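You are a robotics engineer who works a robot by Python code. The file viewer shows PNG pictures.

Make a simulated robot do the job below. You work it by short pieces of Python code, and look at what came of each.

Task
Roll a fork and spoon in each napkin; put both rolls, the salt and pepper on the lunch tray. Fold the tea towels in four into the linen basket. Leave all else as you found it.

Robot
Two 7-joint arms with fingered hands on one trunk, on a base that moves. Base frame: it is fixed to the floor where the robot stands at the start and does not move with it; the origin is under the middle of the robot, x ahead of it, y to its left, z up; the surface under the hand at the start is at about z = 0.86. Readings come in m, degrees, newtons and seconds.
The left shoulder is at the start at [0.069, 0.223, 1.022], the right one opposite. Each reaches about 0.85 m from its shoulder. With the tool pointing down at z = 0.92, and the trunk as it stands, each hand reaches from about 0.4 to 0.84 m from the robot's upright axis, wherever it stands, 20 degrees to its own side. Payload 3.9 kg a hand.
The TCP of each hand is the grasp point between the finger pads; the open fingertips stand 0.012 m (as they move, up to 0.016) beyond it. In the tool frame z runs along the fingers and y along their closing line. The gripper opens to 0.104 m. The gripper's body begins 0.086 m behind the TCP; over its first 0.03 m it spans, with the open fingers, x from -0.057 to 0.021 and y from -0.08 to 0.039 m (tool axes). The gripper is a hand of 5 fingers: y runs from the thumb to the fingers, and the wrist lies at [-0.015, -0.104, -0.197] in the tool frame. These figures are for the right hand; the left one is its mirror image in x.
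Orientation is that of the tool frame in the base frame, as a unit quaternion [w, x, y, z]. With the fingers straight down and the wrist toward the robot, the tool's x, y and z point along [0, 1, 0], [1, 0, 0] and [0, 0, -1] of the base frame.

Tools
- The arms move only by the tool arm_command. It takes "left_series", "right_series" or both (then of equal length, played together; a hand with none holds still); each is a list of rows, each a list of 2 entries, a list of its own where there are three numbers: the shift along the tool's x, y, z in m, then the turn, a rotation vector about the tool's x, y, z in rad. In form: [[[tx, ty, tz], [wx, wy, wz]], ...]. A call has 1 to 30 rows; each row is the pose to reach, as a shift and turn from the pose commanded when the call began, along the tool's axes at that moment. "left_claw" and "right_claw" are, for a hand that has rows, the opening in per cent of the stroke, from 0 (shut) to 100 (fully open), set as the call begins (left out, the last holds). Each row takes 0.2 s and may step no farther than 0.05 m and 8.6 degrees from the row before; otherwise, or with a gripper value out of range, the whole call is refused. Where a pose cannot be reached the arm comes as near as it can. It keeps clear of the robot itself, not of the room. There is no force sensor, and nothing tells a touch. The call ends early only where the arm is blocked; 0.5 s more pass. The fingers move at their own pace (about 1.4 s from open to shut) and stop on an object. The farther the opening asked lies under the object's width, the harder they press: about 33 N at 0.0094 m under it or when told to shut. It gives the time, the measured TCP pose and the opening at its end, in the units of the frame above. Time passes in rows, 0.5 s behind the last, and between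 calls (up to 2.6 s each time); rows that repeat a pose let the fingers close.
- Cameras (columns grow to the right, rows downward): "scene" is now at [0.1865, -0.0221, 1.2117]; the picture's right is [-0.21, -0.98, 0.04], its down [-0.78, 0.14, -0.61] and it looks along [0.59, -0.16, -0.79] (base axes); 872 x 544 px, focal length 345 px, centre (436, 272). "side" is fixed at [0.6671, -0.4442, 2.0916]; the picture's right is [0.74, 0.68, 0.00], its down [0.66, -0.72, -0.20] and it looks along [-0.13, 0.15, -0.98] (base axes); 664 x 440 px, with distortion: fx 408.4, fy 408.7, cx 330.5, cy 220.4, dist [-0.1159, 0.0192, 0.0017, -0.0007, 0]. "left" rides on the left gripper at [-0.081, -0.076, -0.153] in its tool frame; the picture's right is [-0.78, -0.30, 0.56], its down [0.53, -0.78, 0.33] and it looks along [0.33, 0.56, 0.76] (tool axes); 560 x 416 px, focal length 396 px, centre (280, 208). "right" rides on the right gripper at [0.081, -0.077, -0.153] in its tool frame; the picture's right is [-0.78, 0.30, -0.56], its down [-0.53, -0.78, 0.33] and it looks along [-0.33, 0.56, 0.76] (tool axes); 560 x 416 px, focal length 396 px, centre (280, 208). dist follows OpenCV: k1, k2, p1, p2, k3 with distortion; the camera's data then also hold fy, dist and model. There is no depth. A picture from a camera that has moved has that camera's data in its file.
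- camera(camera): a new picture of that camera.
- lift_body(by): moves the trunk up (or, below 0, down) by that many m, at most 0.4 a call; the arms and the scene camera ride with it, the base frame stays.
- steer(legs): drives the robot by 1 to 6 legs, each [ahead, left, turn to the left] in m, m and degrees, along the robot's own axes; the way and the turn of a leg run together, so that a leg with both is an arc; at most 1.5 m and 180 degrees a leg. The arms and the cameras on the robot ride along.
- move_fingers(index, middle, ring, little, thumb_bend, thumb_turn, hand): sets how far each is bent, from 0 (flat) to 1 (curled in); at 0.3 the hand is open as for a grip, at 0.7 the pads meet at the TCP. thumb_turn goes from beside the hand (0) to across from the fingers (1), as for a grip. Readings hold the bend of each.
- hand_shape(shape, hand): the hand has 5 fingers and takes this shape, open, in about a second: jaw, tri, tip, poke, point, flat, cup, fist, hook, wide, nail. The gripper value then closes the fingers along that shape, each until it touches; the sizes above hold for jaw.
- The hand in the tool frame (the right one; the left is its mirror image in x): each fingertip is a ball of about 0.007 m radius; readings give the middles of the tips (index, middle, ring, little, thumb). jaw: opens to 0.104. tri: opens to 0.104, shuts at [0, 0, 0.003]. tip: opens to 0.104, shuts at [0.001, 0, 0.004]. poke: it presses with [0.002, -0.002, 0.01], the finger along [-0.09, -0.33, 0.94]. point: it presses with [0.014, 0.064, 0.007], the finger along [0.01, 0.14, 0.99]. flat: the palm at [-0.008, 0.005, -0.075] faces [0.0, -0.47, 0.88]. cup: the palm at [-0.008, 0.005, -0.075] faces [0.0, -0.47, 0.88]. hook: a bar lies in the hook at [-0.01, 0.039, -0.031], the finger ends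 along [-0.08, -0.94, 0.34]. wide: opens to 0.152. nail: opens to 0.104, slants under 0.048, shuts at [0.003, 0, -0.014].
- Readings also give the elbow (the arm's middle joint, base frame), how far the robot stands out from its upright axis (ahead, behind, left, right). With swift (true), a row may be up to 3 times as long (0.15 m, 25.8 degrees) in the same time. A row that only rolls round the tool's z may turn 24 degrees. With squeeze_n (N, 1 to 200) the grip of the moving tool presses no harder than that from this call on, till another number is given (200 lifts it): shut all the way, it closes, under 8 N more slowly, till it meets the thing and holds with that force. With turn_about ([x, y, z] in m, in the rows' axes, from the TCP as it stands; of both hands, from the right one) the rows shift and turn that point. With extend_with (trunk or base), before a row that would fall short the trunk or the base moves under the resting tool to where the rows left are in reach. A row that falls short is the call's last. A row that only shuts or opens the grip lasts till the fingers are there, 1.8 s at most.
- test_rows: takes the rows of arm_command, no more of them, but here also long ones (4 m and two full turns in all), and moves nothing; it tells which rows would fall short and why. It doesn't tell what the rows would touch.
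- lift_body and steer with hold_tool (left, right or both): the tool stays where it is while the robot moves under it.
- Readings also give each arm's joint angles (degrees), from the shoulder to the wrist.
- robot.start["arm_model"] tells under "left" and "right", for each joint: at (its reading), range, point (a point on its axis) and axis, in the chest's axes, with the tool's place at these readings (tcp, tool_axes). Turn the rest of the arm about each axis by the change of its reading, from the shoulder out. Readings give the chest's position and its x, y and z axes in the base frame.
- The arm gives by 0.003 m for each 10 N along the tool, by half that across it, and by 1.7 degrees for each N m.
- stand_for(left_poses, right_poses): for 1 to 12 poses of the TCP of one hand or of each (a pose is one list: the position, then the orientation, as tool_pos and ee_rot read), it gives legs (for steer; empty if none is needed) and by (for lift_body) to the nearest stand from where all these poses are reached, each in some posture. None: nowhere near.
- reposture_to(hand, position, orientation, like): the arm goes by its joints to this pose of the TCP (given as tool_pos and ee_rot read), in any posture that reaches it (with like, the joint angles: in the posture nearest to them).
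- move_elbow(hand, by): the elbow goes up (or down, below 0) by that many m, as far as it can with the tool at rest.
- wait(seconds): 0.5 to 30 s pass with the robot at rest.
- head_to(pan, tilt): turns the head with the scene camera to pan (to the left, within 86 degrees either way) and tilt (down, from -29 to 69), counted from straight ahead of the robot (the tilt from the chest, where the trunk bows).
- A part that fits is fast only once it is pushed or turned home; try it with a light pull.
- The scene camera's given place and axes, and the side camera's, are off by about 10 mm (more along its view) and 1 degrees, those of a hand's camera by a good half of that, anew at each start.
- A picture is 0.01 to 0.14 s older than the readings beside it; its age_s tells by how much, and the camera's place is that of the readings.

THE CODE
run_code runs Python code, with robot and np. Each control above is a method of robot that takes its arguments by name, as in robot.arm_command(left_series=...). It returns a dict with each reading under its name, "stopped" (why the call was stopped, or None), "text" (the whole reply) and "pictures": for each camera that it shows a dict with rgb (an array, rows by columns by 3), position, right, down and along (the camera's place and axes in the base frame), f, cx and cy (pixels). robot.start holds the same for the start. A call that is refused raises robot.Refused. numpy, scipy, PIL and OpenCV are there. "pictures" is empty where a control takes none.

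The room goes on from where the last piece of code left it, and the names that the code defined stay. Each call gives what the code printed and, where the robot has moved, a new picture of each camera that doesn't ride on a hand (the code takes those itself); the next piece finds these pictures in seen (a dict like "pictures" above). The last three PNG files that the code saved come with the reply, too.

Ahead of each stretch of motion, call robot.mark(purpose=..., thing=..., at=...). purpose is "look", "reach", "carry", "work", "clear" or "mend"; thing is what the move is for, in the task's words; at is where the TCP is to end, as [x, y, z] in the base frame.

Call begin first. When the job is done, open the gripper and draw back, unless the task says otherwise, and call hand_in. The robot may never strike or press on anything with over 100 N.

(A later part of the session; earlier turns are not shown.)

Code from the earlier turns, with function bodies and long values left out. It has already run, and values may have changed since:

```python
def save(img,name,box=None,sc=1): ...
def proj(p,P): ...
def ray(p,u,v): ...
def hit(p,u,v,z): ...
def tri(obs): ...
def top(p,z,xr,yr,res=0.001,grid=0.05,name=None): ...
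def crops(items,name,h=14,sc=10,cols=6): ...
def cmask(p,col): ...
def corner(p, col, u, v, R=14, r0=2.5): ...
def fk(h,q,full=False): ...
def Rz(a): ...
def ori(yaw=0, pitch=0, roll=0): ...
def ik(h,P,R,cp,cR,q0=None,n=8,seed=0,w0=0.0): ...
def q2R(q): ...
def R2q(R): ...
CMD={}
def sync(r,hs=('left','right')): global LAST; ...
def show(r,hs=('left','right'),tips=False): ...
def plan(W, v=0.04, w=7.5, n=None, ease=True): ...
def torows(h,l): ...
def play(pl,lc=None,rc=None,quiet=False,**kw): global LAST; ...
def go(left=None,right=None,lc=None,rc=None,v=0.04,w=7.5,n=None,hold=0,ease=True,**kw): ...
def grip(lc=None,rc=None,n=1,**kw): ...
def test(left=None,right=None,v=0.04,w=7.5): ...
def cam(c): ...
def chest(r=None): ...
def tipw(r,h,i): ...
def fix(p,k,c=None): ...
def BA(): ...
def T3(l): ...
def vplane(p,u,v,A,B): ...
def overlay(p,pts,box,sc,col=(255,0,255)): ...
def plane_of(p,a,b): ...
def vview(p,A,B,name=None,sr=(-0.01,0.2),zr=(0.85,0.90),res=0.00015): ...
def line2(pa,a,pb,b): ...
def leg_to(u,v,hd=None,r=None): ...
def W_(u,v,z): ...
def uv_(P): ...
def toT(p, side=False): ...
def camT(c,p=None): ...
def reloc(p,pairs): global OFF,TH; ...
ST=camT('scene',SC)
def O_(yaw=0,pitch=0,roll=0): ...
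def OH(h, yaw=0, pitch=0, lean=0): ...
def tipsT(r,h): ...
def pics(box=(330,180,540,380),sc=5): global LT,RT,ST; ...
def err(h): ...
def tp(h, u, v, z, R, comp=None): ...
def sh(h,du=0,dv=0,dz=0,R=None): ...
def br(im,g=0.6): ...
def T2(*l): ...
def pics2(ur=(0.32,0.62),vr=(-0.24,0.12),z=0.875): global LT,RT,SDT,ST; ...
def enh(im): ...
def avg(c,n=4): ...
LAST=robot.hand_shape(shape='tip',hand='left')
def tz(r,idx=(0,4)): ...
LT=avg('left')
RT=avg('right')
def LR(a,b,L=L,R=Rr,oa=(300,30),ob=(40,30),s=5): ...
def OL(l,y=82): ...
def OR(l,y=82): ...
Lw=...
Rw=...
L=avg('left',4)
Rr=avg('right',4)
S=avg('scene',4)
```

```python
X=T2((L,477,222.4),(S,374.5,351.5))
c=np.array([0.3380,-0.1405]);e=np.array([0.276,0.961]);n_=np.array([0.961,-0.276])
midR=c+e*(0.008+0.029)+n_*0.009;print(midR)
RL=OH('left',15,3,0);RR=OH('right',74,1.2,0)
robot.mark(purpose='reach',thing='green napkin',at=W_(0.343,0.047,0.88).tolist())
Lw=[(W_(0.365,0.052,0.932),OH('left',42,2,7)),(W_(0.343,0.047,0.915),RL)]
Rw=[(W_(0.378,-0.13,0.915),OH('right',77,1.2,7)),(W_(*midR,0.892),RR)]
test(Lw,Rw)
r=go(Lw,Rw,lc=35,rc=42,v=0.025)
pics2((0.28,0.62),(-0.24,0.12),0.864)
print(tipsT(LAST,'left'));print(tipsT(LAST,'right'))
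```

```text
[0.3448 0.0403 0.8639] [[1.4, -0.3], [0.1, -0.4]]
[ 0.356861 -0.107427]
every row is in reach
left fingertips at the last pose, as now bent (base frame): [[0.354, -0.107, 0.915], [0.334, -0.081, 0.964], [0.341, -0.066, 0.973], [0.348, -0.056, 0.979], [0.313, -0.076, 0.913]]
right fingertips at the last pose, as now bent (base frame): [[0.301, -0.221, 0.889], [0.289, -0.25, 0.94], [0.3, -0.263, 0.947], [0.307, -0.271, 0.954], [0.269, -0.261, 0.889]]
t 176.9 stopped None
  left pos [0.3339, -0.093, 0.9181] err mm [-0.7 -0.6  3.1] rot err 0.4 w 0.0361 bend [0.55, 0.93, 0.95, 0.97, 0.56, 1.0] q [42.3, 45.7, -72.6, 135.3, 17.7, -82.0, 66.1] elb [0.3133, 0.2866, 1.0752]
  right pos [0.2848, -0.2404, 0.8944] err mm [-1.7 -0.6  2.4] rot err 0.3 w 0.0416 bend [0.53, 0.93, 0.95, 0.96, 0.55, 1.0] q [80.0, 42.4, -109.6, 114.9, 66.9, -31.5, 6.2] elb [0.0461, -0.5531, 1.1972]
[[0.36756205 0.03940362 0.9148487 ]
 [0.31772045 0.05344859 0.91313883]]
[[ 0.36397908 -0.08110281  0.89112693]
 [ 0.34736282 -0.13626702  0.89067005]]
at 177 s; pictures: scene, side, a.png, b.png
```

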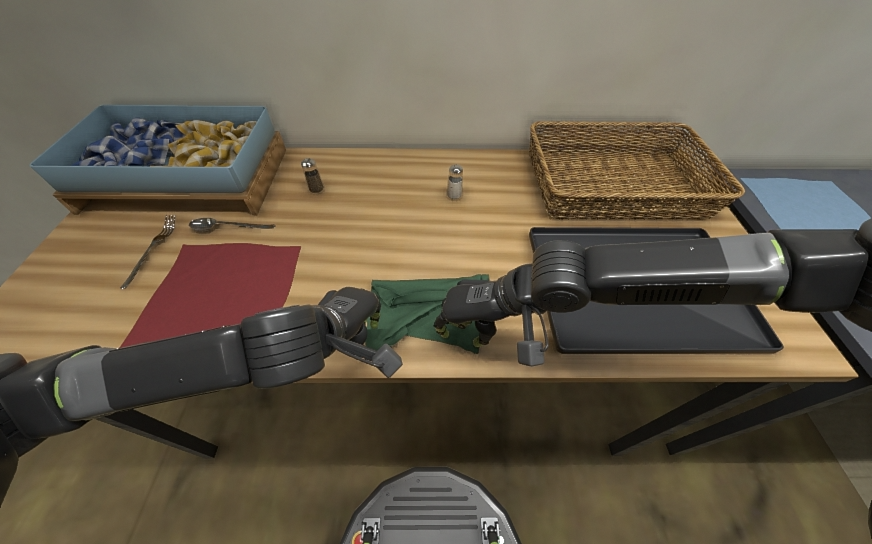

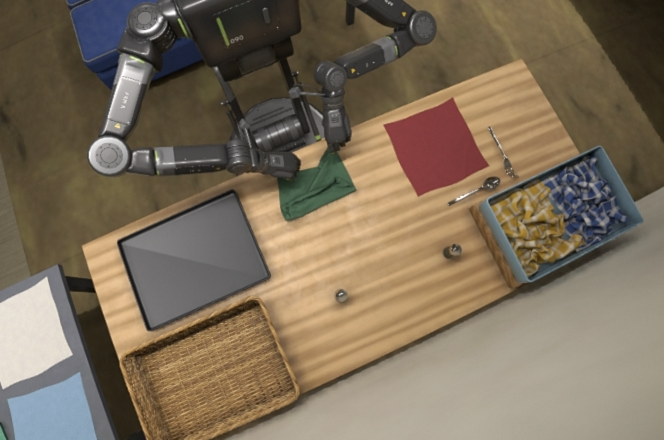

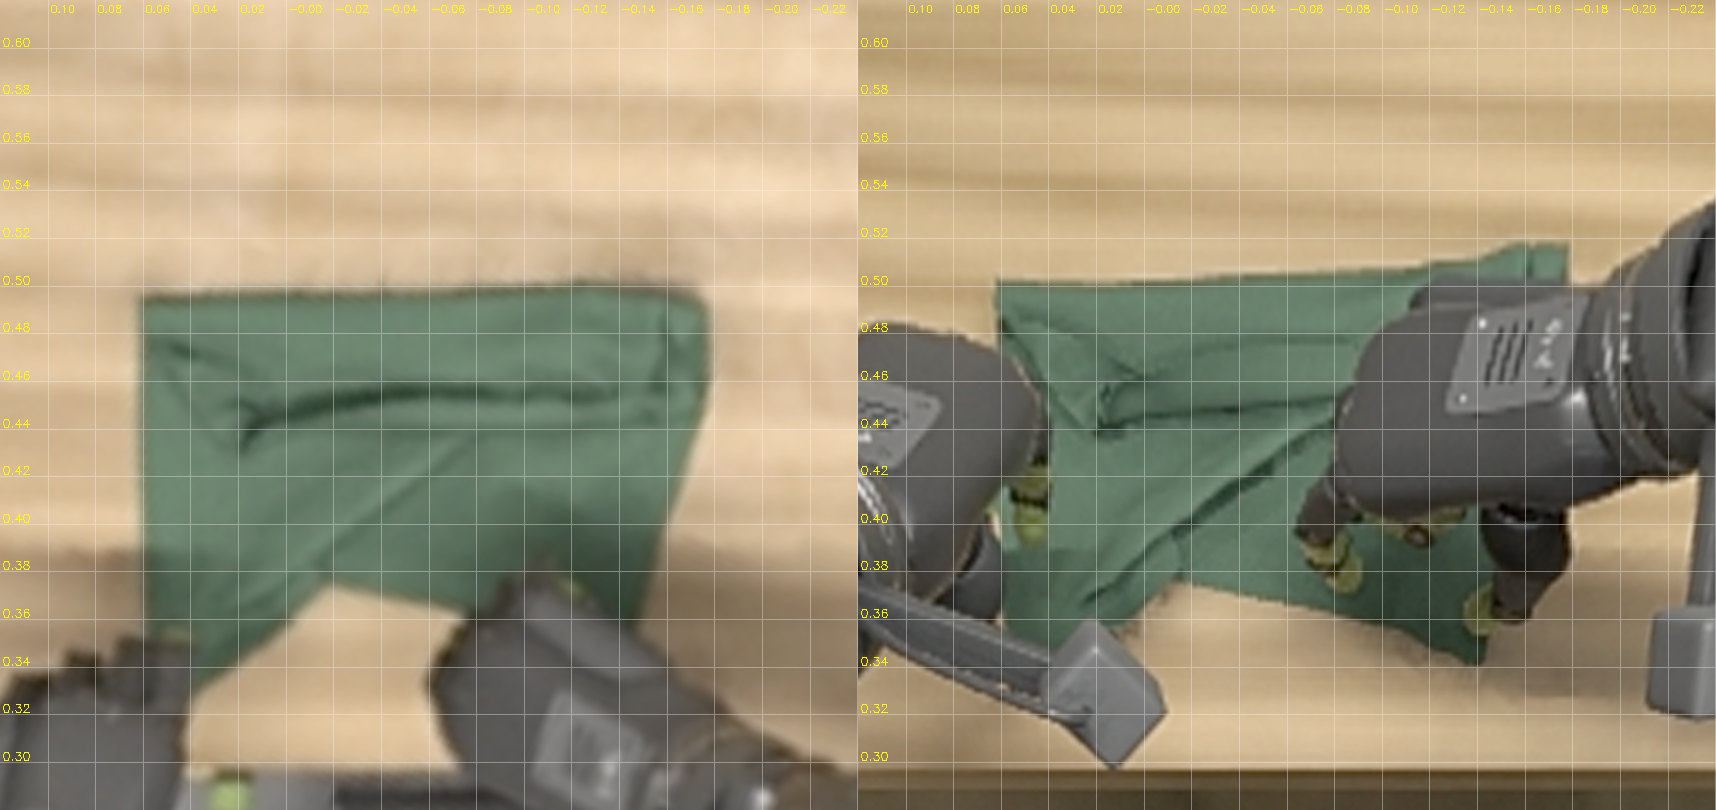

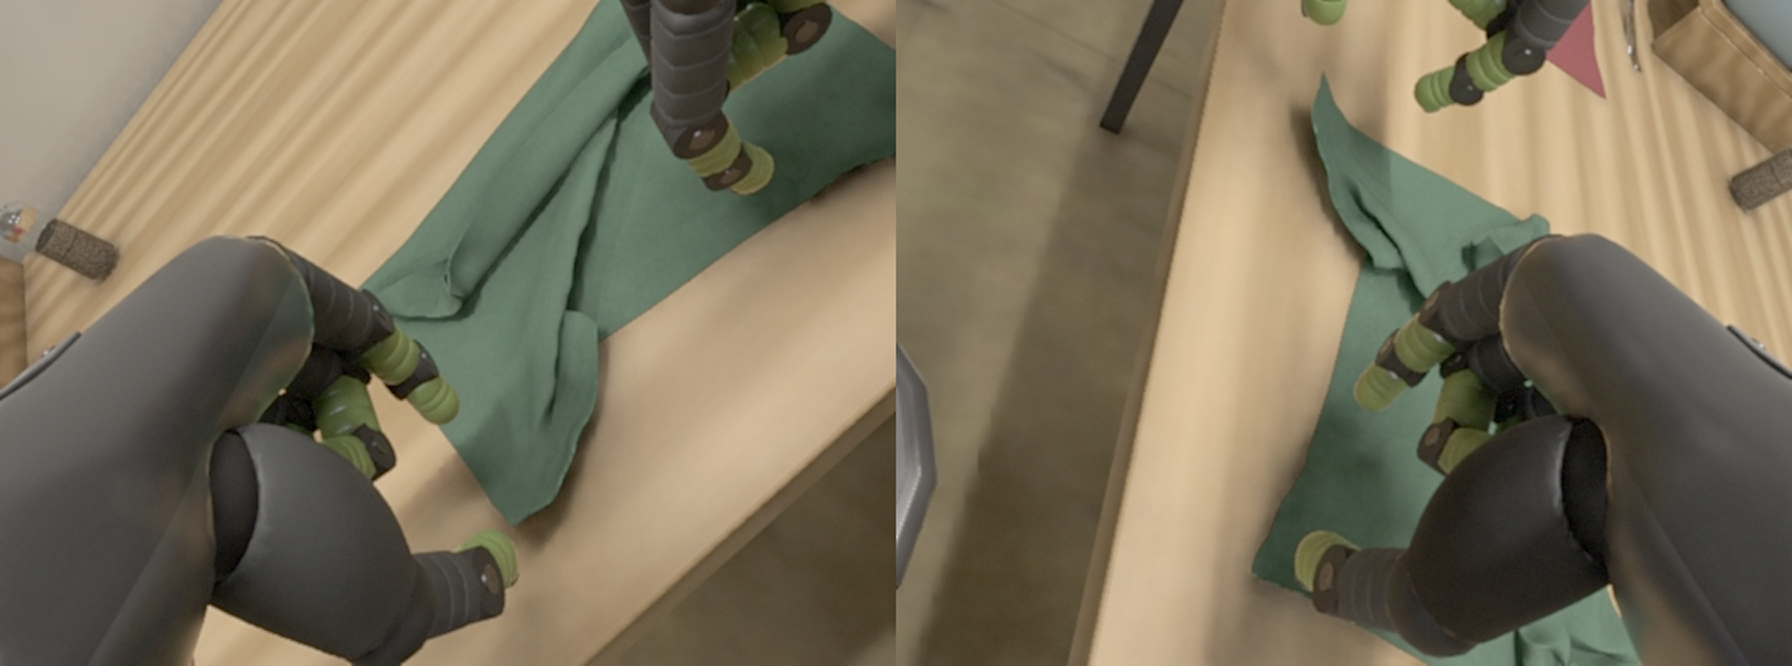

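```python
print('left corner');T2((LT,513/1.6,525/1.6),(RT,(1324-896)/1.6,71/1.6))
print('left edge pt');T2((LT,585/1.6,432/1.6),(RT,(1328-896)/1.6,180/1.6))
for px in[(1253,573),(1280,510),(1305,460),(1330,350)]:
    print(px,hit(RT,(px[0]-896)/1.6,px[1]/1.6,0.8635).round(4),hit(RT,(px[0]-896)/1.6,px[1]/1.6,0.867).round(4))
print(hit(ST,478.5,353,0.866))
```

```text
left corner
[0.3332 0.0517 0.889 ] [[-0.1, -0.1], [-0.1, -0.0]]
left edge pt
[0.3503 0.0171 0.8687] [[-0.9, -1.0], [-1.1, -0.2]]
(1253, 573) [ 0.3391 -0.1404  0.8635] [ 0.3373 -0.1409  0.867 ]
(1280, 510) [ 0.3463 -0.1203  0.8635] [ 0.3444 -0.1211  0.867 ]
(1305, 460) [ 0.3541 -0.1021  0.8635] [ 0.3521 -0.1032  0.867 ]
(1330, 350) [ 0.3611 -0.0576  0.8635] [ 0.359  -0.0596  0.867 ]
[ 0.34034684 -0.14303941  0.866     ]
at 177 s; pictures: none, as the robot has not moved
```

```python
E={h:err(h) for h in('left','right')}
r=go([tp('left',0.339,0.047,0.8755,RL,E)],[tp('right',0.3588,-0.107,0.8665,RR,E)],v=0.015,quiet=True)
print(tipsT(LAST,'left'));print(tipsT(LAST,'right'))
rows=[sh('right',-e[0]*d,-e[1]*d,dz) for d,dz in((0.005,0),(0.011,0),(0.017,0),(0.020,0.001),(0.020,0.003))]
r=play({'left':[CMD['left']]*5,'right':rows},0,0,squeeze_n=22)
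print(tipsT(LAST,'left'));print(tipsT(LAST,'right'))
pics2((0.28,0.62),(-0.24,0.12),0.864)
```

```text
[[0.36271202 0.04173874 0.87542399]
 [0.31290691 0.05591859 0.87376481]]
[[ 0.36636709 -0.07805166  0.86737823]
 [ 0.34925918 -0.13493696  0.86669171]]
t 180.2 stopped None
  left pos [0.3308, -0.0891, 0.879] err mm [-0.5  1.3  2.5] rot err 0.4 w 0.0031 bend [0.68, 0.93, 0.95, 0.97, 0.67, 1.0] q [39.0, 46.1, -76.1, 131.4, 11.9, -76.6, 67.4] elb [0.2991, 0.2908, 1.0646]
  right pos [0.2757, -0.2557, 0.8723] err mm [-1.7 -0.6  1.7] rot err 0.2 w 0.0014 bend [0.7, 0.93, 0.95, 0.96, 0.68, 1.0] q [79.1, 44.1, -112.5, 113.7, 66.4, -28.1, 3.7] elb [0.0365, -0.5568, 1.197]
[[0.34470639 0.04514751 0.87532689]
 [0.32783345 0.05219347 0.87549506]]
[[ 0.35336109 -0.12009215  0.86802798]
 [ 0.35011757 -0.13468825  0.86899938]]
at 181 s; pictures: scene, side, a.png, b.png
```

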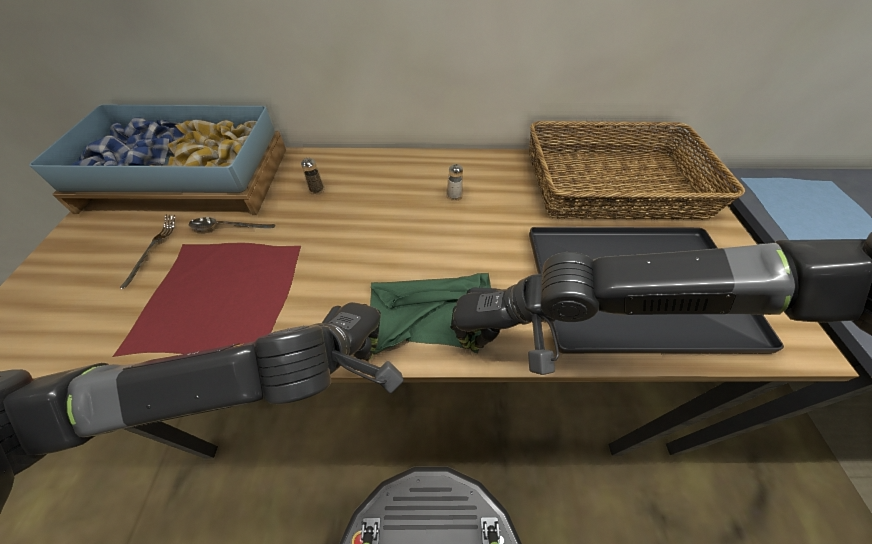

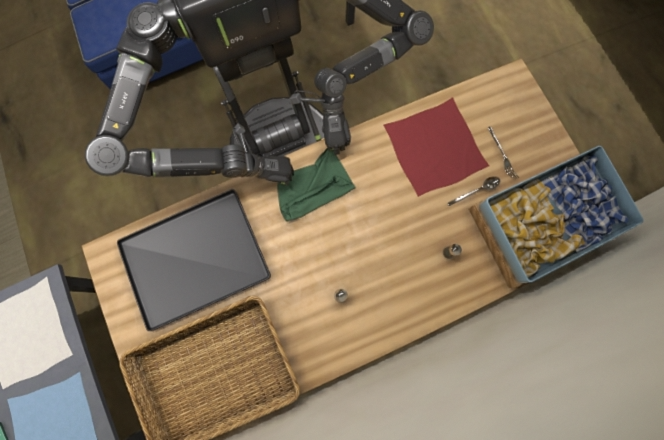

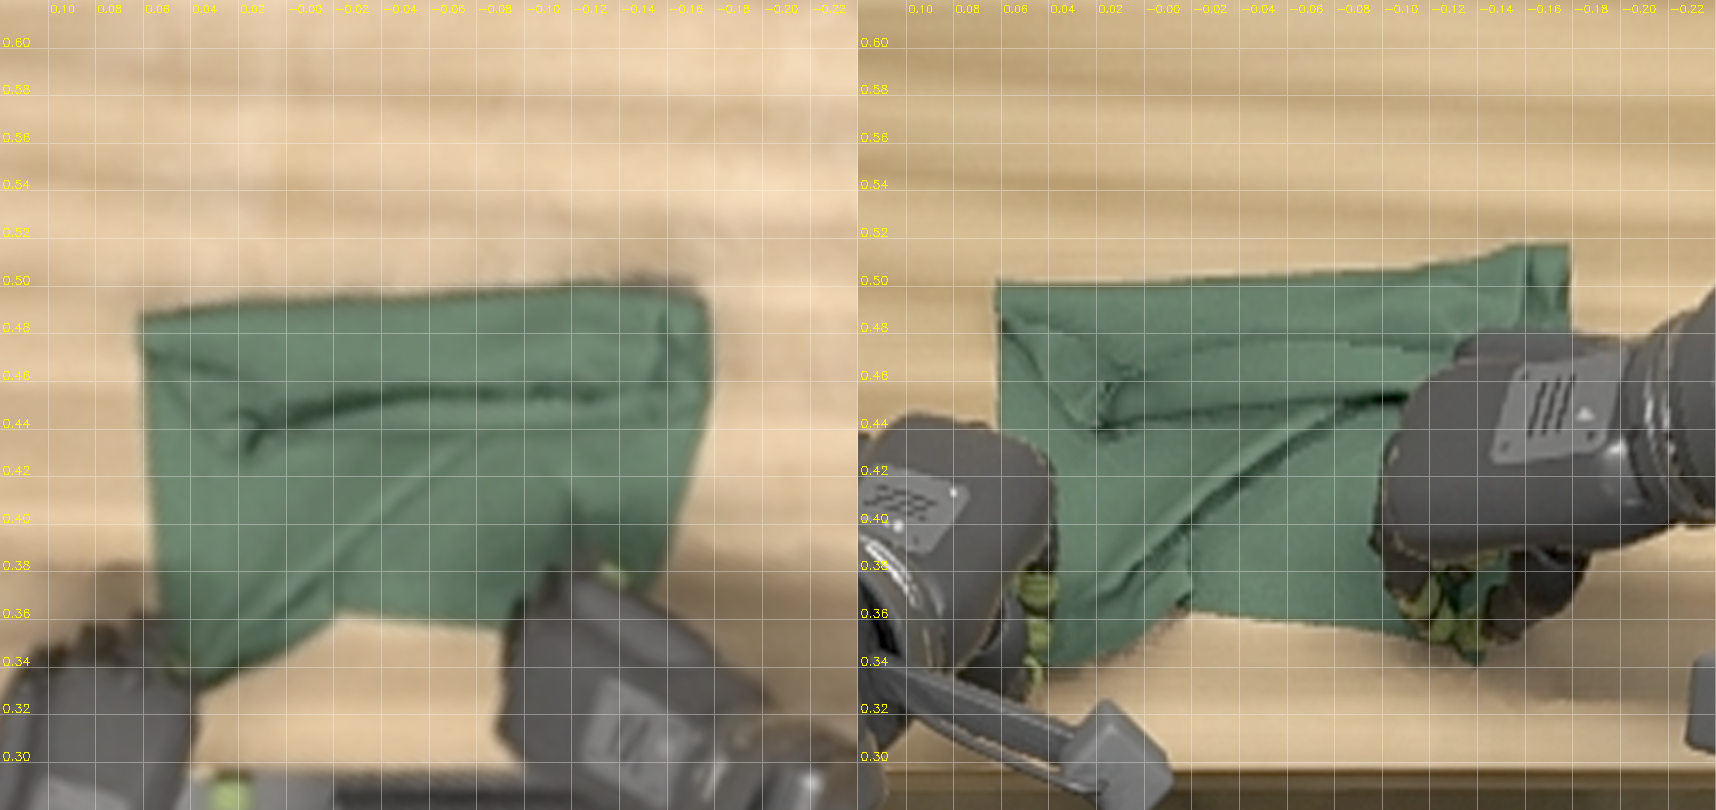

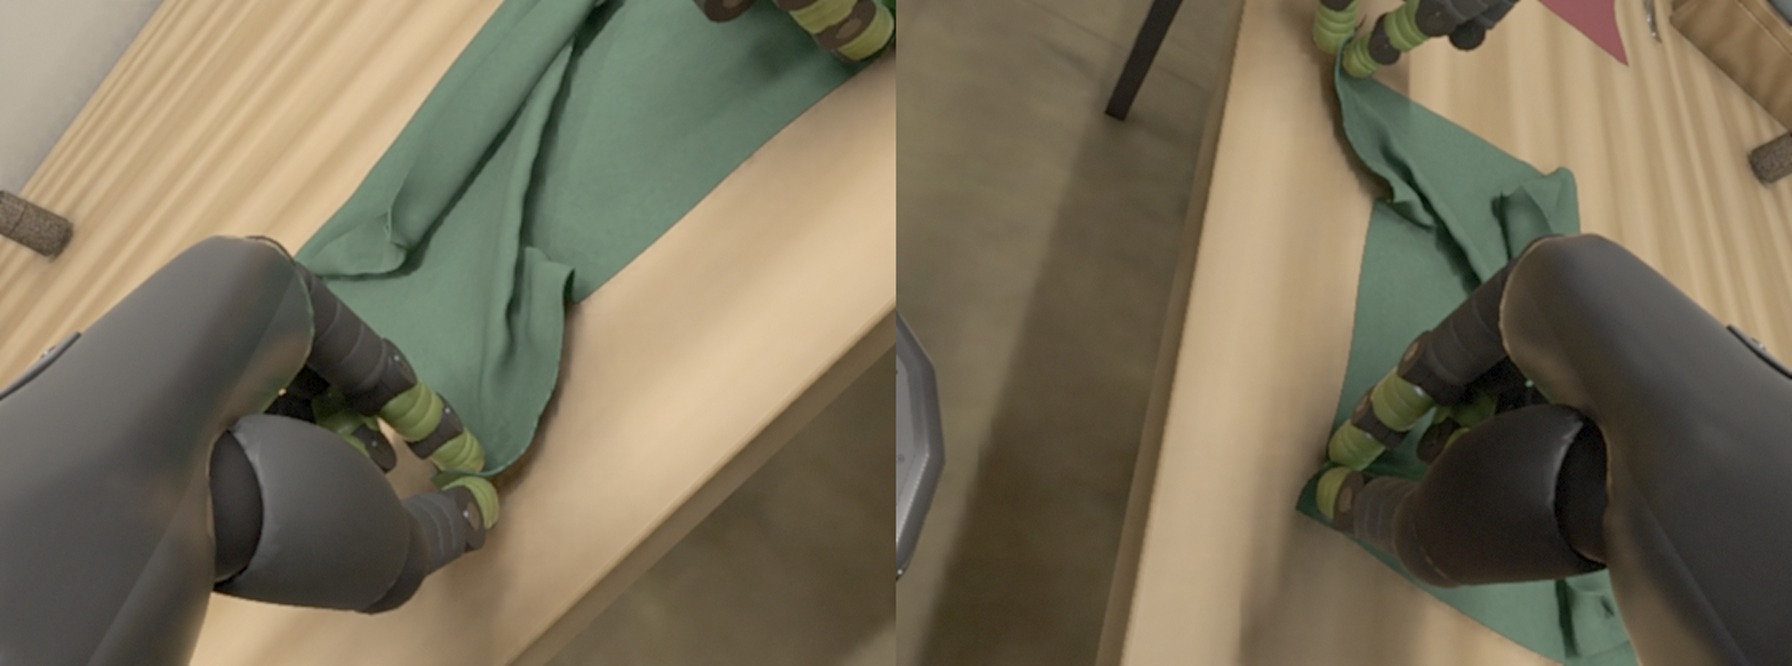

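```python
robot.mark(purpose='work',thing='green napkin',at=W_(0.385,0.053,0.945).tolist())
Lw=[(W_(0.342,0.050,0.900),RL),(W_(0.358,0.053,0.925),OH('left',17,0,0)),(W_(0.385,0.055,0.947),OH('left',20,-4,0))]
Rw=[(W_(0.356,-0.136,0.893),RR),(W_(0.372,-0.150,0.919),OH('right',80,1.2,-3)),(W_(0.398,-0.160,0.942),OH('right',85,1.2,-8))]
r=go(Lw,Rw,v=0.014)
print(tipsT(LAST,'left'));print(tipsT(LAST,'right'))
pics2((0.28,0.62),(-0.24,0.12),0.87)
```

```text
STOP time: 182.1
left_tool_pos: [0.3347, -0.0882, 0.9011]
left_ee_rot: [0.021, 0.9, 0.436, 0.009]
left_width: 0.0
left_shape: tip
left_bend: [0.76, 1.0, 1.0, 1.0, 0.72, 1.0]
left_fingertips: [[-0.005, -0.0126, -0.0031], [0.0092, -0.0012, -0.0573], [0.025, -0.0051, -0.0642], [0.0366, -0.0049, -0.0694], [0.0065, 0.0058, -0.0019]]
left_joint angles: [40.9, 46.6, -73.8, 133.7, 15.7, -79.2, 66.3]
left_elbow: [0.3084, 0.2916, 1.0744]
right_tool_pos: [0.2725, -0.2659, 0.8928]
right_ee_rot: [0.003, 0.333, 0.943, 0.012]
right_width: 0.0
right_shape: tip
right_bend: [0.67, 1.0, 1.0, 1.0, 0.7, 1.0]
right_fingertips: [[0.0001, 0.0057, 0.0049], [-0.0089, -0.003, -0.0578], [-0.0249, -0.0055, -0.0648], [-0.0369, -0.0056, -0.07], [-0.0001, -0.0065, 0.0028]]
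right_joint angles: [82.4, 46.6, -112.7, 115.6, 72.3, -28.9, -0.6]
right_elbow: [0.0276, -0.5655, 1.2114]
left joints allow a turn about the tool's z of: [250.0, -40.0]
right joints allow a turn about the tool's z of: [150.0, 0.0]
trunk travel left (down, up): [-0.365, 0.026]
robot x, y, heading: [-0.0245, -0.0513, -22.8]
stands out: [0.423, 0.323, 0.518, 0.521]
chest position: [-0.0512, -0.042, 1.2502]
chest axes: [[0.9207, -0.3903, -0.0039], [0.3903, 0.9207, 0.0], [0.0036, -0.0015, 1.0]]
head pan, tilt: [0.0, 52.0]
stopped in row 4 (right hand): the arm was blocked; the commanded pose is now the measured one
t 182.1 stopped stopped in row 4 (right hand): the arm was blocked; the commanded pose is now the measured one
  left pos [0.3347, -0.0882, 0.9011] err mm [-41.7  13.4 -45.9] rot err 8.2 w 0.0 bend [0.76, 1.0, 1.0, 1.0, 0.72, 1.0] q [40.9, 46.6, -73.8, 133.7, 15.7, -79.2, 66.3] elb [0.3084, 0.2916, 1.0744]
  right pos [0.2725, -0.2659, 0.8928] err mm [-31.2  38.5 -49.2] rot err 13.4 w 0.0 bend [0.67, 1.0, 1.0, 1.0, 0.7, 1.0] q [82.4, 46.6, -112.7, 115.6, 72.3, -28.9, -0.6] elb [0.0276, -0.5655, 1.2114]
Traceback (most recent call last):
  File "code85", line 4, in <module>
    r=go(Lw,Rw,v=0.014)
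  File "code6", line 62, in go
    return play(pl,lc,rc,**kw)
  File "code6", line 55, in play
    print('STOP',r['text']); show(r,list(pl)); sync(r,list(pl)); raise RuntimeError('stopped')
                                                                 ^^^^^^^^^^^^^^^^^^^^^^^^^^^^^
RuntimeError: stopped
at 182 s; pictures: scene, side
```

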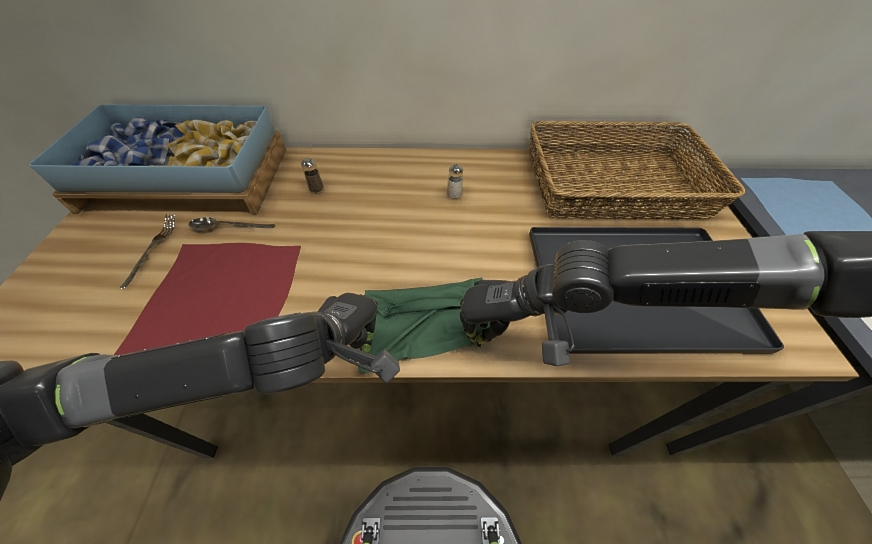

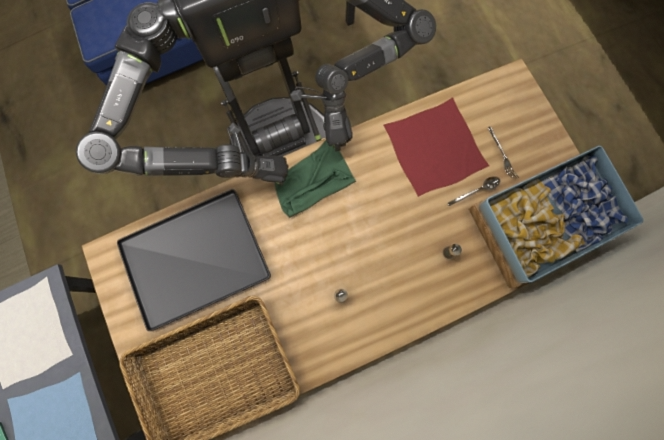

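```python
print(tipsT(LAST,'left'));print(tipsT(LAST,'right'))
pics2((0.26,0.60),(-0.24,0.12),0.866)
```

```text
[[0.32783919 0.04943289 0.90363251]
 [0.34863622 0.05572465 0.90324889]]
[[ 0.35568548 -0.13127092  0.88804208]
 [ 0.35256534 -0.1431166   0.88984057]]
at 185 s; pictures: a.png, b.png
```

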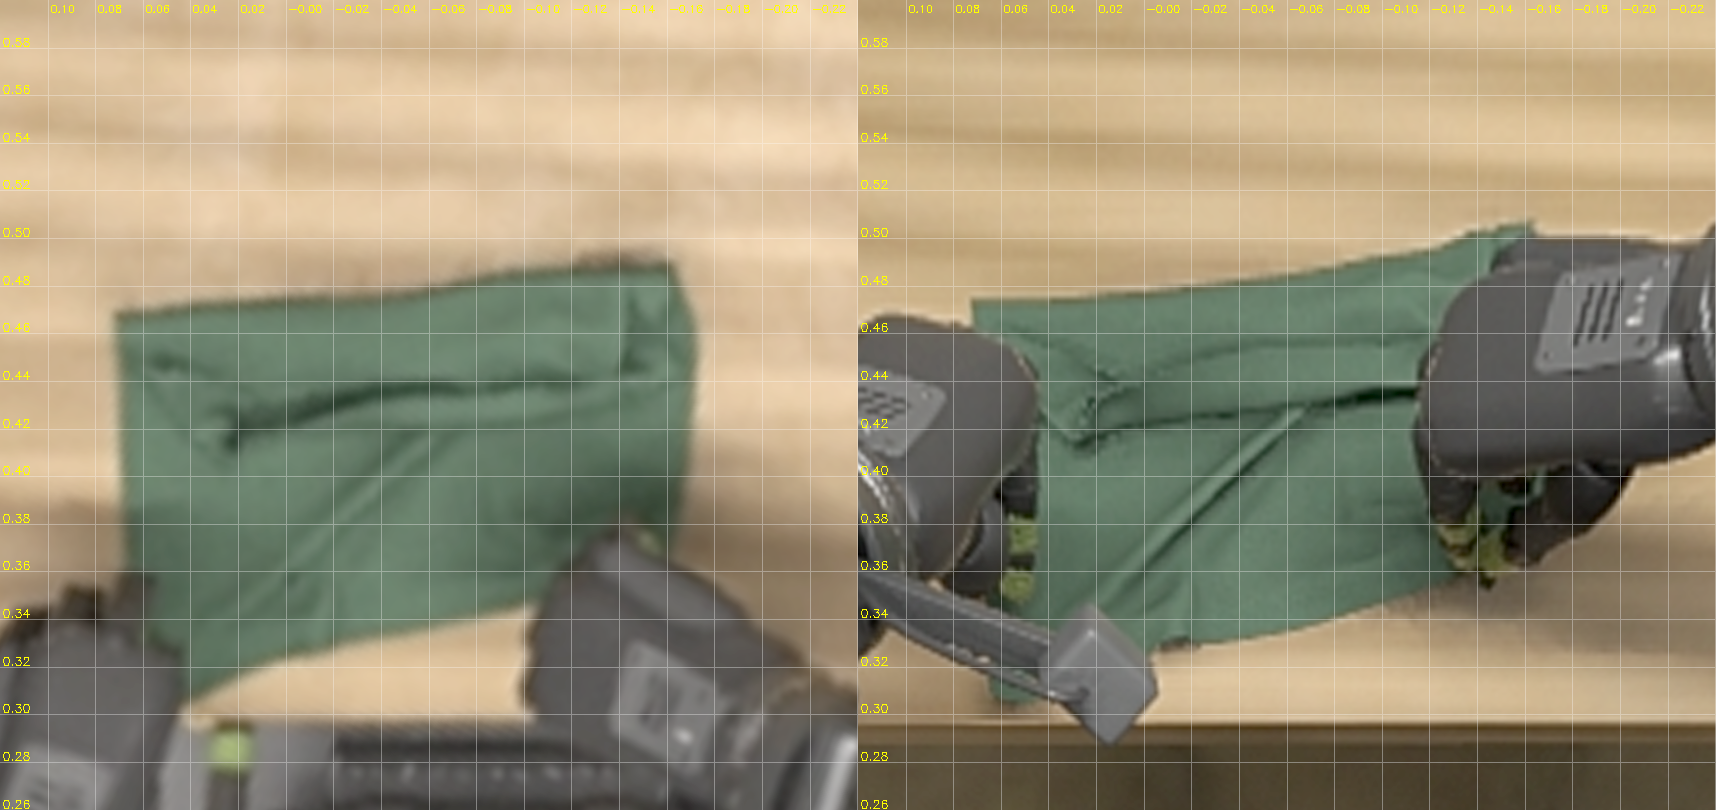

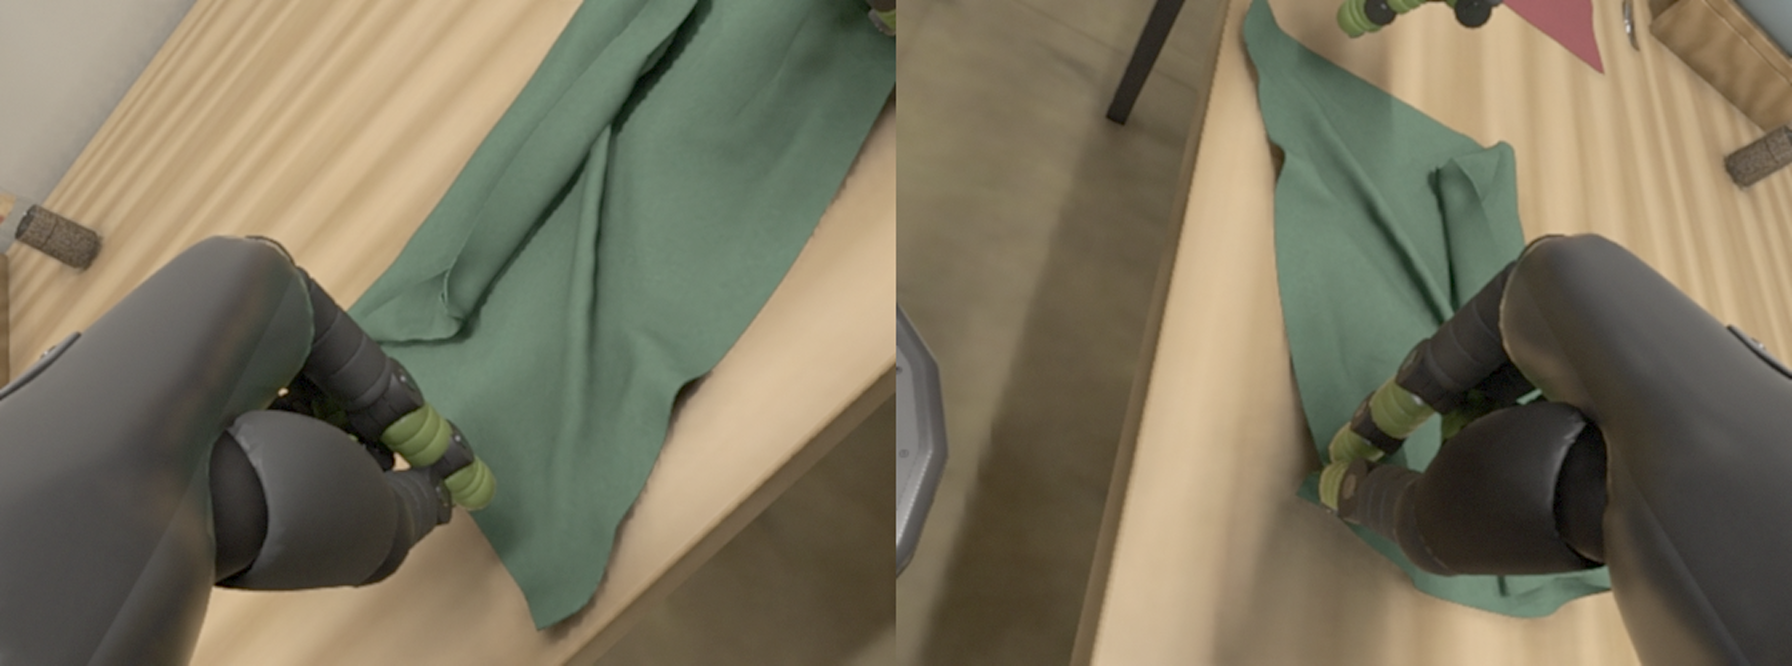

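```python
T2((LT,539/1.6,630/1.6),(RT,(1258-896)/1.6,0/1.6))
for px in[(539,630),(585,605),(620,530),(665,445),(740,345),(500,555),(470,510)]:
    print(px,hit(LT,px[0]/1.6,px[1]/1.6,0.8635).round(4),hit(LT,px[0]/1.6,px[1]/1.6,0.868).round(4))
save(br(ST['rgb'],.6),'c.png',box=(345,265,500,385),sc=8)
for yaw in(60,70,80):
    print('L',yaw);test([(W_(0.33,0.04,0.91),OH('left',yaw*.6,1.2,0)),(W_(0.322,0.025,0.875),OH('left',yaw,1.2,0))],None)
print('R');test(None,[(W_(0.372,-0.150,0.919),OH('right',74,1.2,0)),(W_(0.398,-0.160,0.942),OH('right',74,1.2,0)),(W_(0.44,-0.160,0.95),OH('right',74,1.2,-10)),(W_(0.50,-0.160,0.88),OH('right',74,1.2,-25))])
```

```text
[0.3063 0.0707 0.8665] [[1.1, 1.3], [1.0, 0.3]]
(539, 630) [0.3081 0.0719 0.8635] [0.3066 0.0702 0.868 ]
(585, 605) [0.3044 0.0552 0.8635] [0.303  0.0539 0.868 ]
(620, 530) [0.3136 0.0325 0.8635] [0.312  0.0316 0.868 ]
(665, 445) [0.3231 0.0047 0.8635] [0.3213 0.0045 0.868 ]
(740, 345) [ 0.3297 -0.033   0.8635] [ 0.3278 -0.0323  0.868 ]
(500, 555) [0.3343 0.0694 0.8635] [0.3323 0.0677 0.868 ]
(470, 510) [0.3542 0.0697 0.8635] [0.3517 0.0681 0.868 ]
L 60
every row is in reach
left fingertips at the last pose, as now bent (base frame): [[0.303, -0.1, 0.874], [0.315, -0.099, 0.923], [0.33, -0.094, 0.931], [0.341, -0.091, 0.937], [0.315, -0.105, 0.875]]
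L 70
every row is in reach
left fingertips at the last pose, as now bent (base frame): [[0.304, -0.1, 0.874], [0.316, -0.1, 0.923], [0.332, -0.098, 0.931], [0.343, -0.098, 0.937], [0.314, -0.106, 0.875]]
L 80
every row is in reach
left fingertips at the last pose, as now bent (base frame): [[0.305, -0.099, 0.874], [0.316, -0.102, 0.923], [0.333, -0.103, 0.931], [0.344, -0.104, 0.937], [0.314, -0.108, 0.875]]
R
every row is in reach
right fingertips at the last pose, as now bent (base frame): [[0.4, -0.338, 0.875], [0.422, -0.368, 0.929], [0.434, -0.381, 0.928], [0.443, -0.39, 0.927], [0.394, -0.348, 0.876]]
at 188 s; pictures: scene, side, c.png
```

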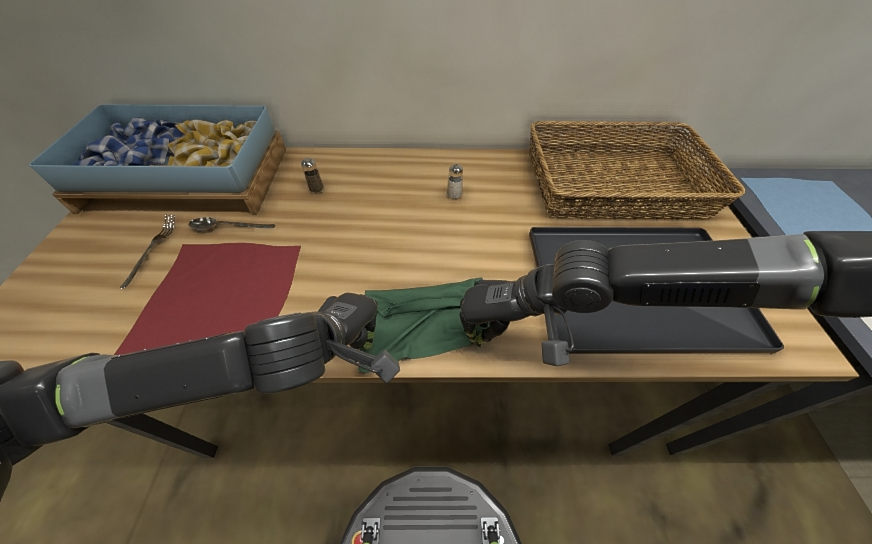

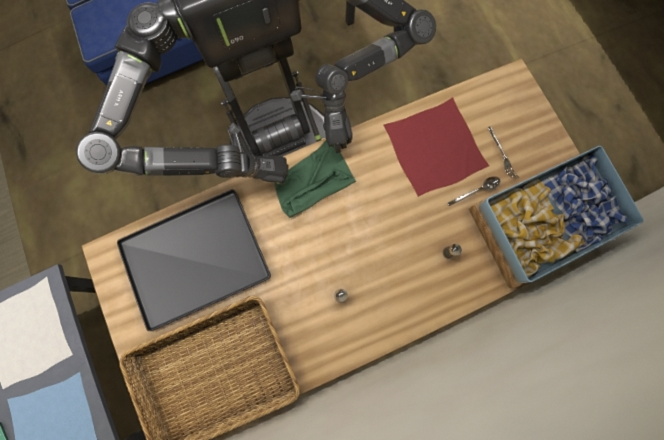

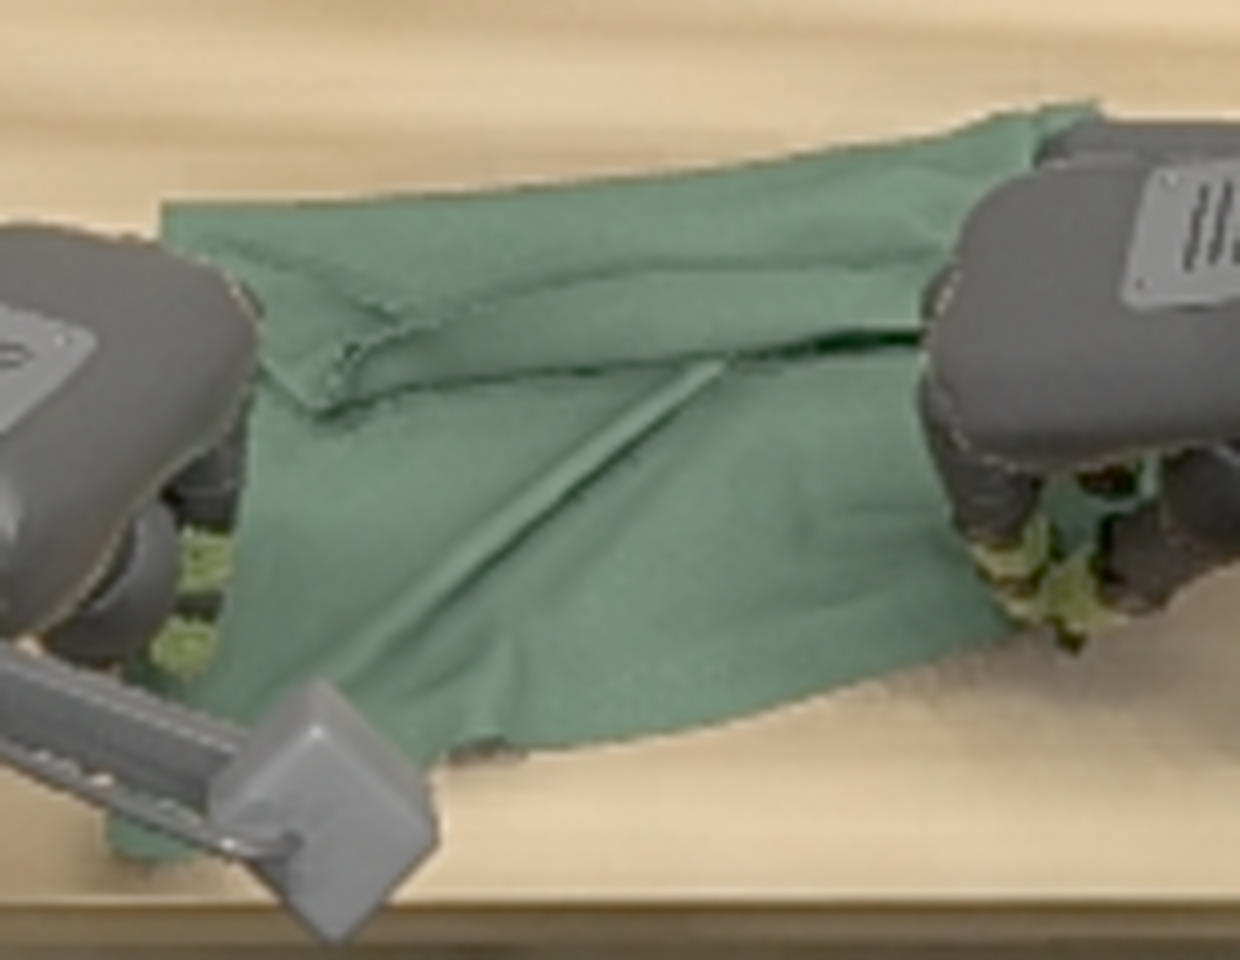

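```python
robot.mark(purpose='mend',thing='green napkin',at=W_(0.3225,0.037,0.872).tolist())
LAST=robot.hand_shape(shape='jaw',hand='left')
RL=OH('left',70,1.2,0)
r=go([(W_(0.333,0.046,0.905),OH('left',45,2,0)),(W_(0.3235,0.037,0.888),RL)],None,lc=40,v=0.02)
print(np.array([uv_(tipw(LAST,'left',i)) for i in range(5)]).round(4))
pics2((0.26,0.60),(-0.24,0.12),0.866)
```

```text
t 192.3 stopped None
  left pos [0.3133, -0.0933, 0.8881] err mm [0.6 0.6 0.1] rot err 0.2 w 0.0419 bend [0.54, 0.54, 0.54, 0.54, 0.54, 1.0] q [57.5, 54.2, -86.7, 123.1, 60.7, -42.8, 0.7] elb [0.3311, 0.3136, 1.138]
[[0.3276 0.0098 0.8846]
 [0.3438 0.015  0.8846]
 [0.3594 0.0201 0.8886]
 [0.374  0.0243 0.9018]
 [0.3143 0.0652 0.8843]]
at 193 s; pictures: scene, side, a.png, b.png
```

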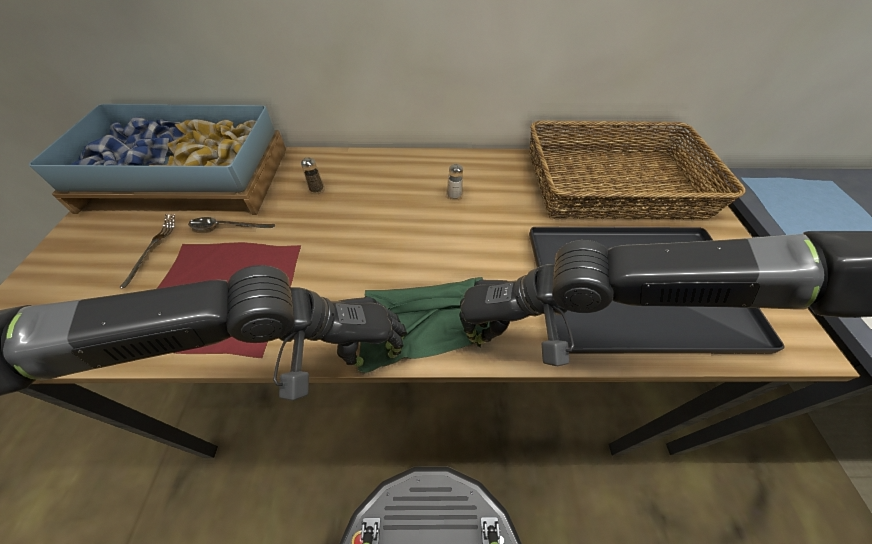

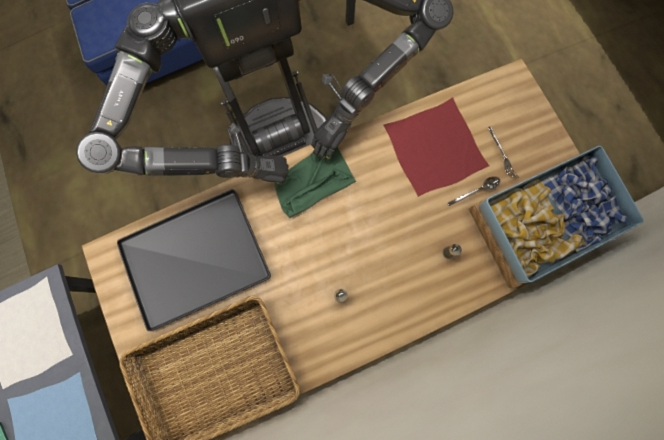

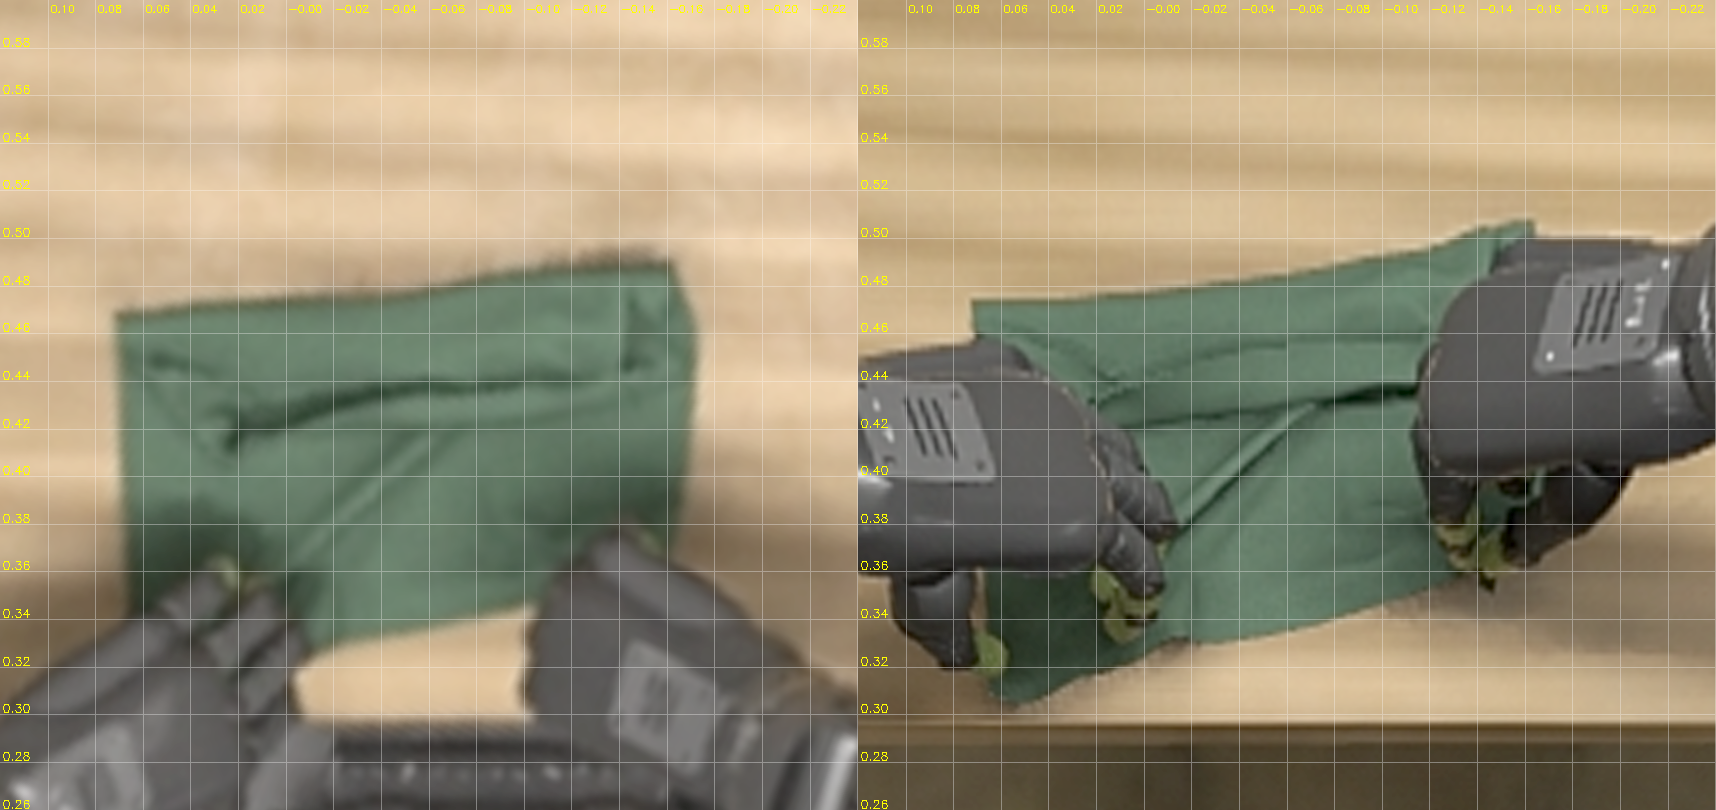

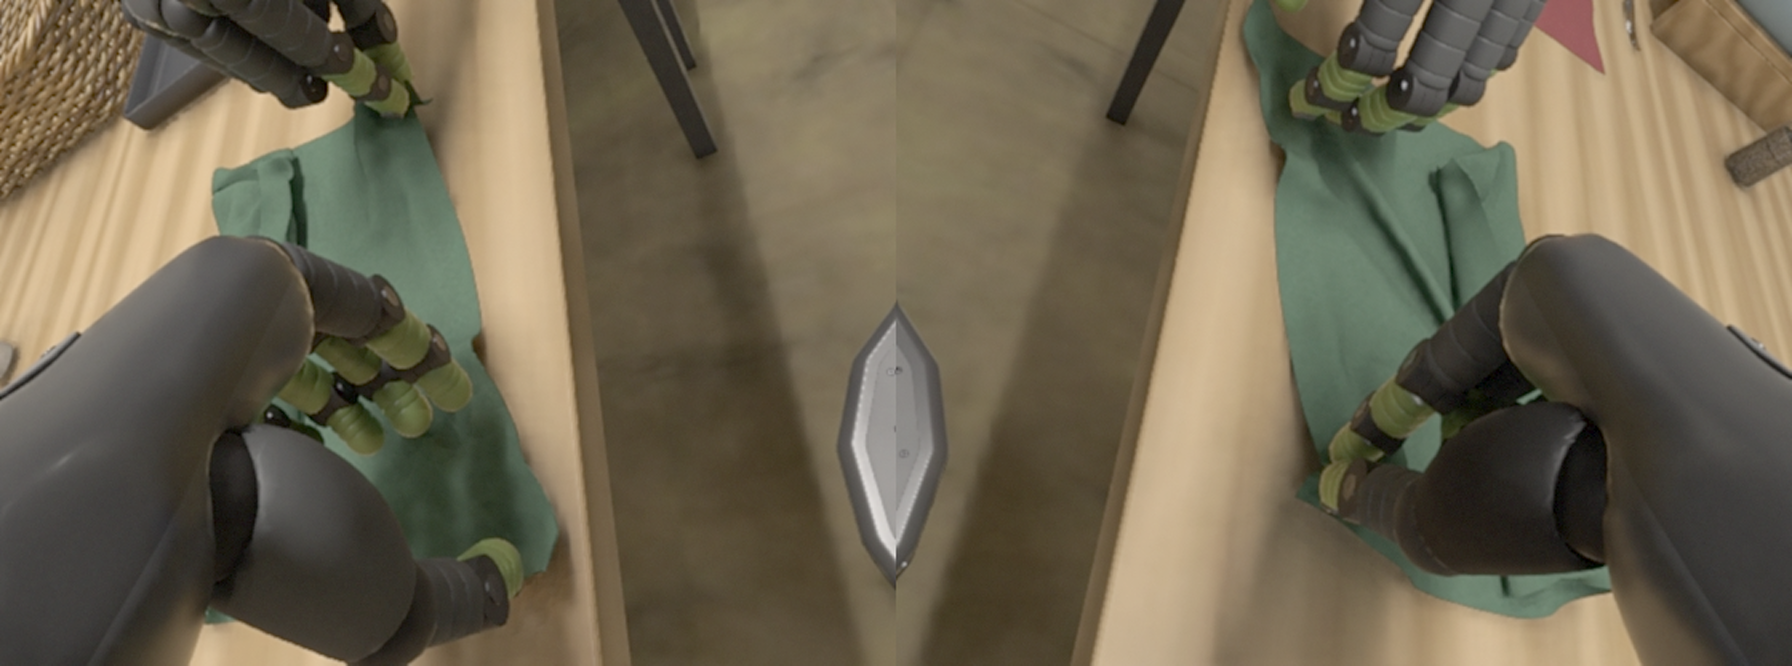

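```python
r=go([sh('left',0,-0.003,-0.0185)],None,v=0.012,quiet=True)
print(np.array([uv_(tipw(LAST,'left',i)) for i in range(5)]).round(4))
eL=np.array([0.342,-0.94])
rows=[sh('left',eL[0]*d,eL[1]*d,dz) for d,dz in((0.004,0),(0.008,0),(0.011,0),(0.012,0.001),(0.012,0.003))]
r=play({'left':rows},0,None,squeeze_n=20)
print(np.array([uv_(tipw(LAST,'left',i)) for i in range(5)]).round(4))
r=go([sh('left',0.002,0.004,0.022)],None,v=0.012)
pics2((0.26,0.60),(-0.24,0.12),0.866)
```

```text
[[0.3265 0.0057 0.8698]
 [0.3427 0.0109 0.8698]
 [0.3583 0.0159 0.8739]
 [0.3728 0.02   0.8871]
 [0.3132 0.061  0.8697]]
t 198.0 stopped None
  left pos [0.3098, -0.1091, 0.8727] err mm [-1.1 -0.4  0.2] rot err 0.2 w 0.0037 bend [0.69, 0.69, 0.69, 0.7, 0.65, 1.0] q [55.9, 50.7, -86.8, 120.4, 57.8, -42.8, 2.1] elb [0.338, 0.2947, 1.1259]
[[0.3227 0.0154 0.8682]
 [0.3398 0.0181 0.8688]
 [0.3557 0.0231 0.8737]
 [0.3711 0.027  0.8848]
 [0.3212 0.0365 0.8697]]
t 199.1 stopped None
  left pos [0.3137, -0.1067, 0.8954] err mm [-0.6 -0.9  0.9] rot err 0.2 w 0.0002 bend [0.69, 0.71, 0.72, 0.72, 0.7, 1.0] q [58.2, 52.1, -85.5, 122.6, 60.8, -44.7, 1.9] elb [0.3367, 0.302, 1.1355]
at 200 s; pictures: scene, side, a.png, b.png
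```

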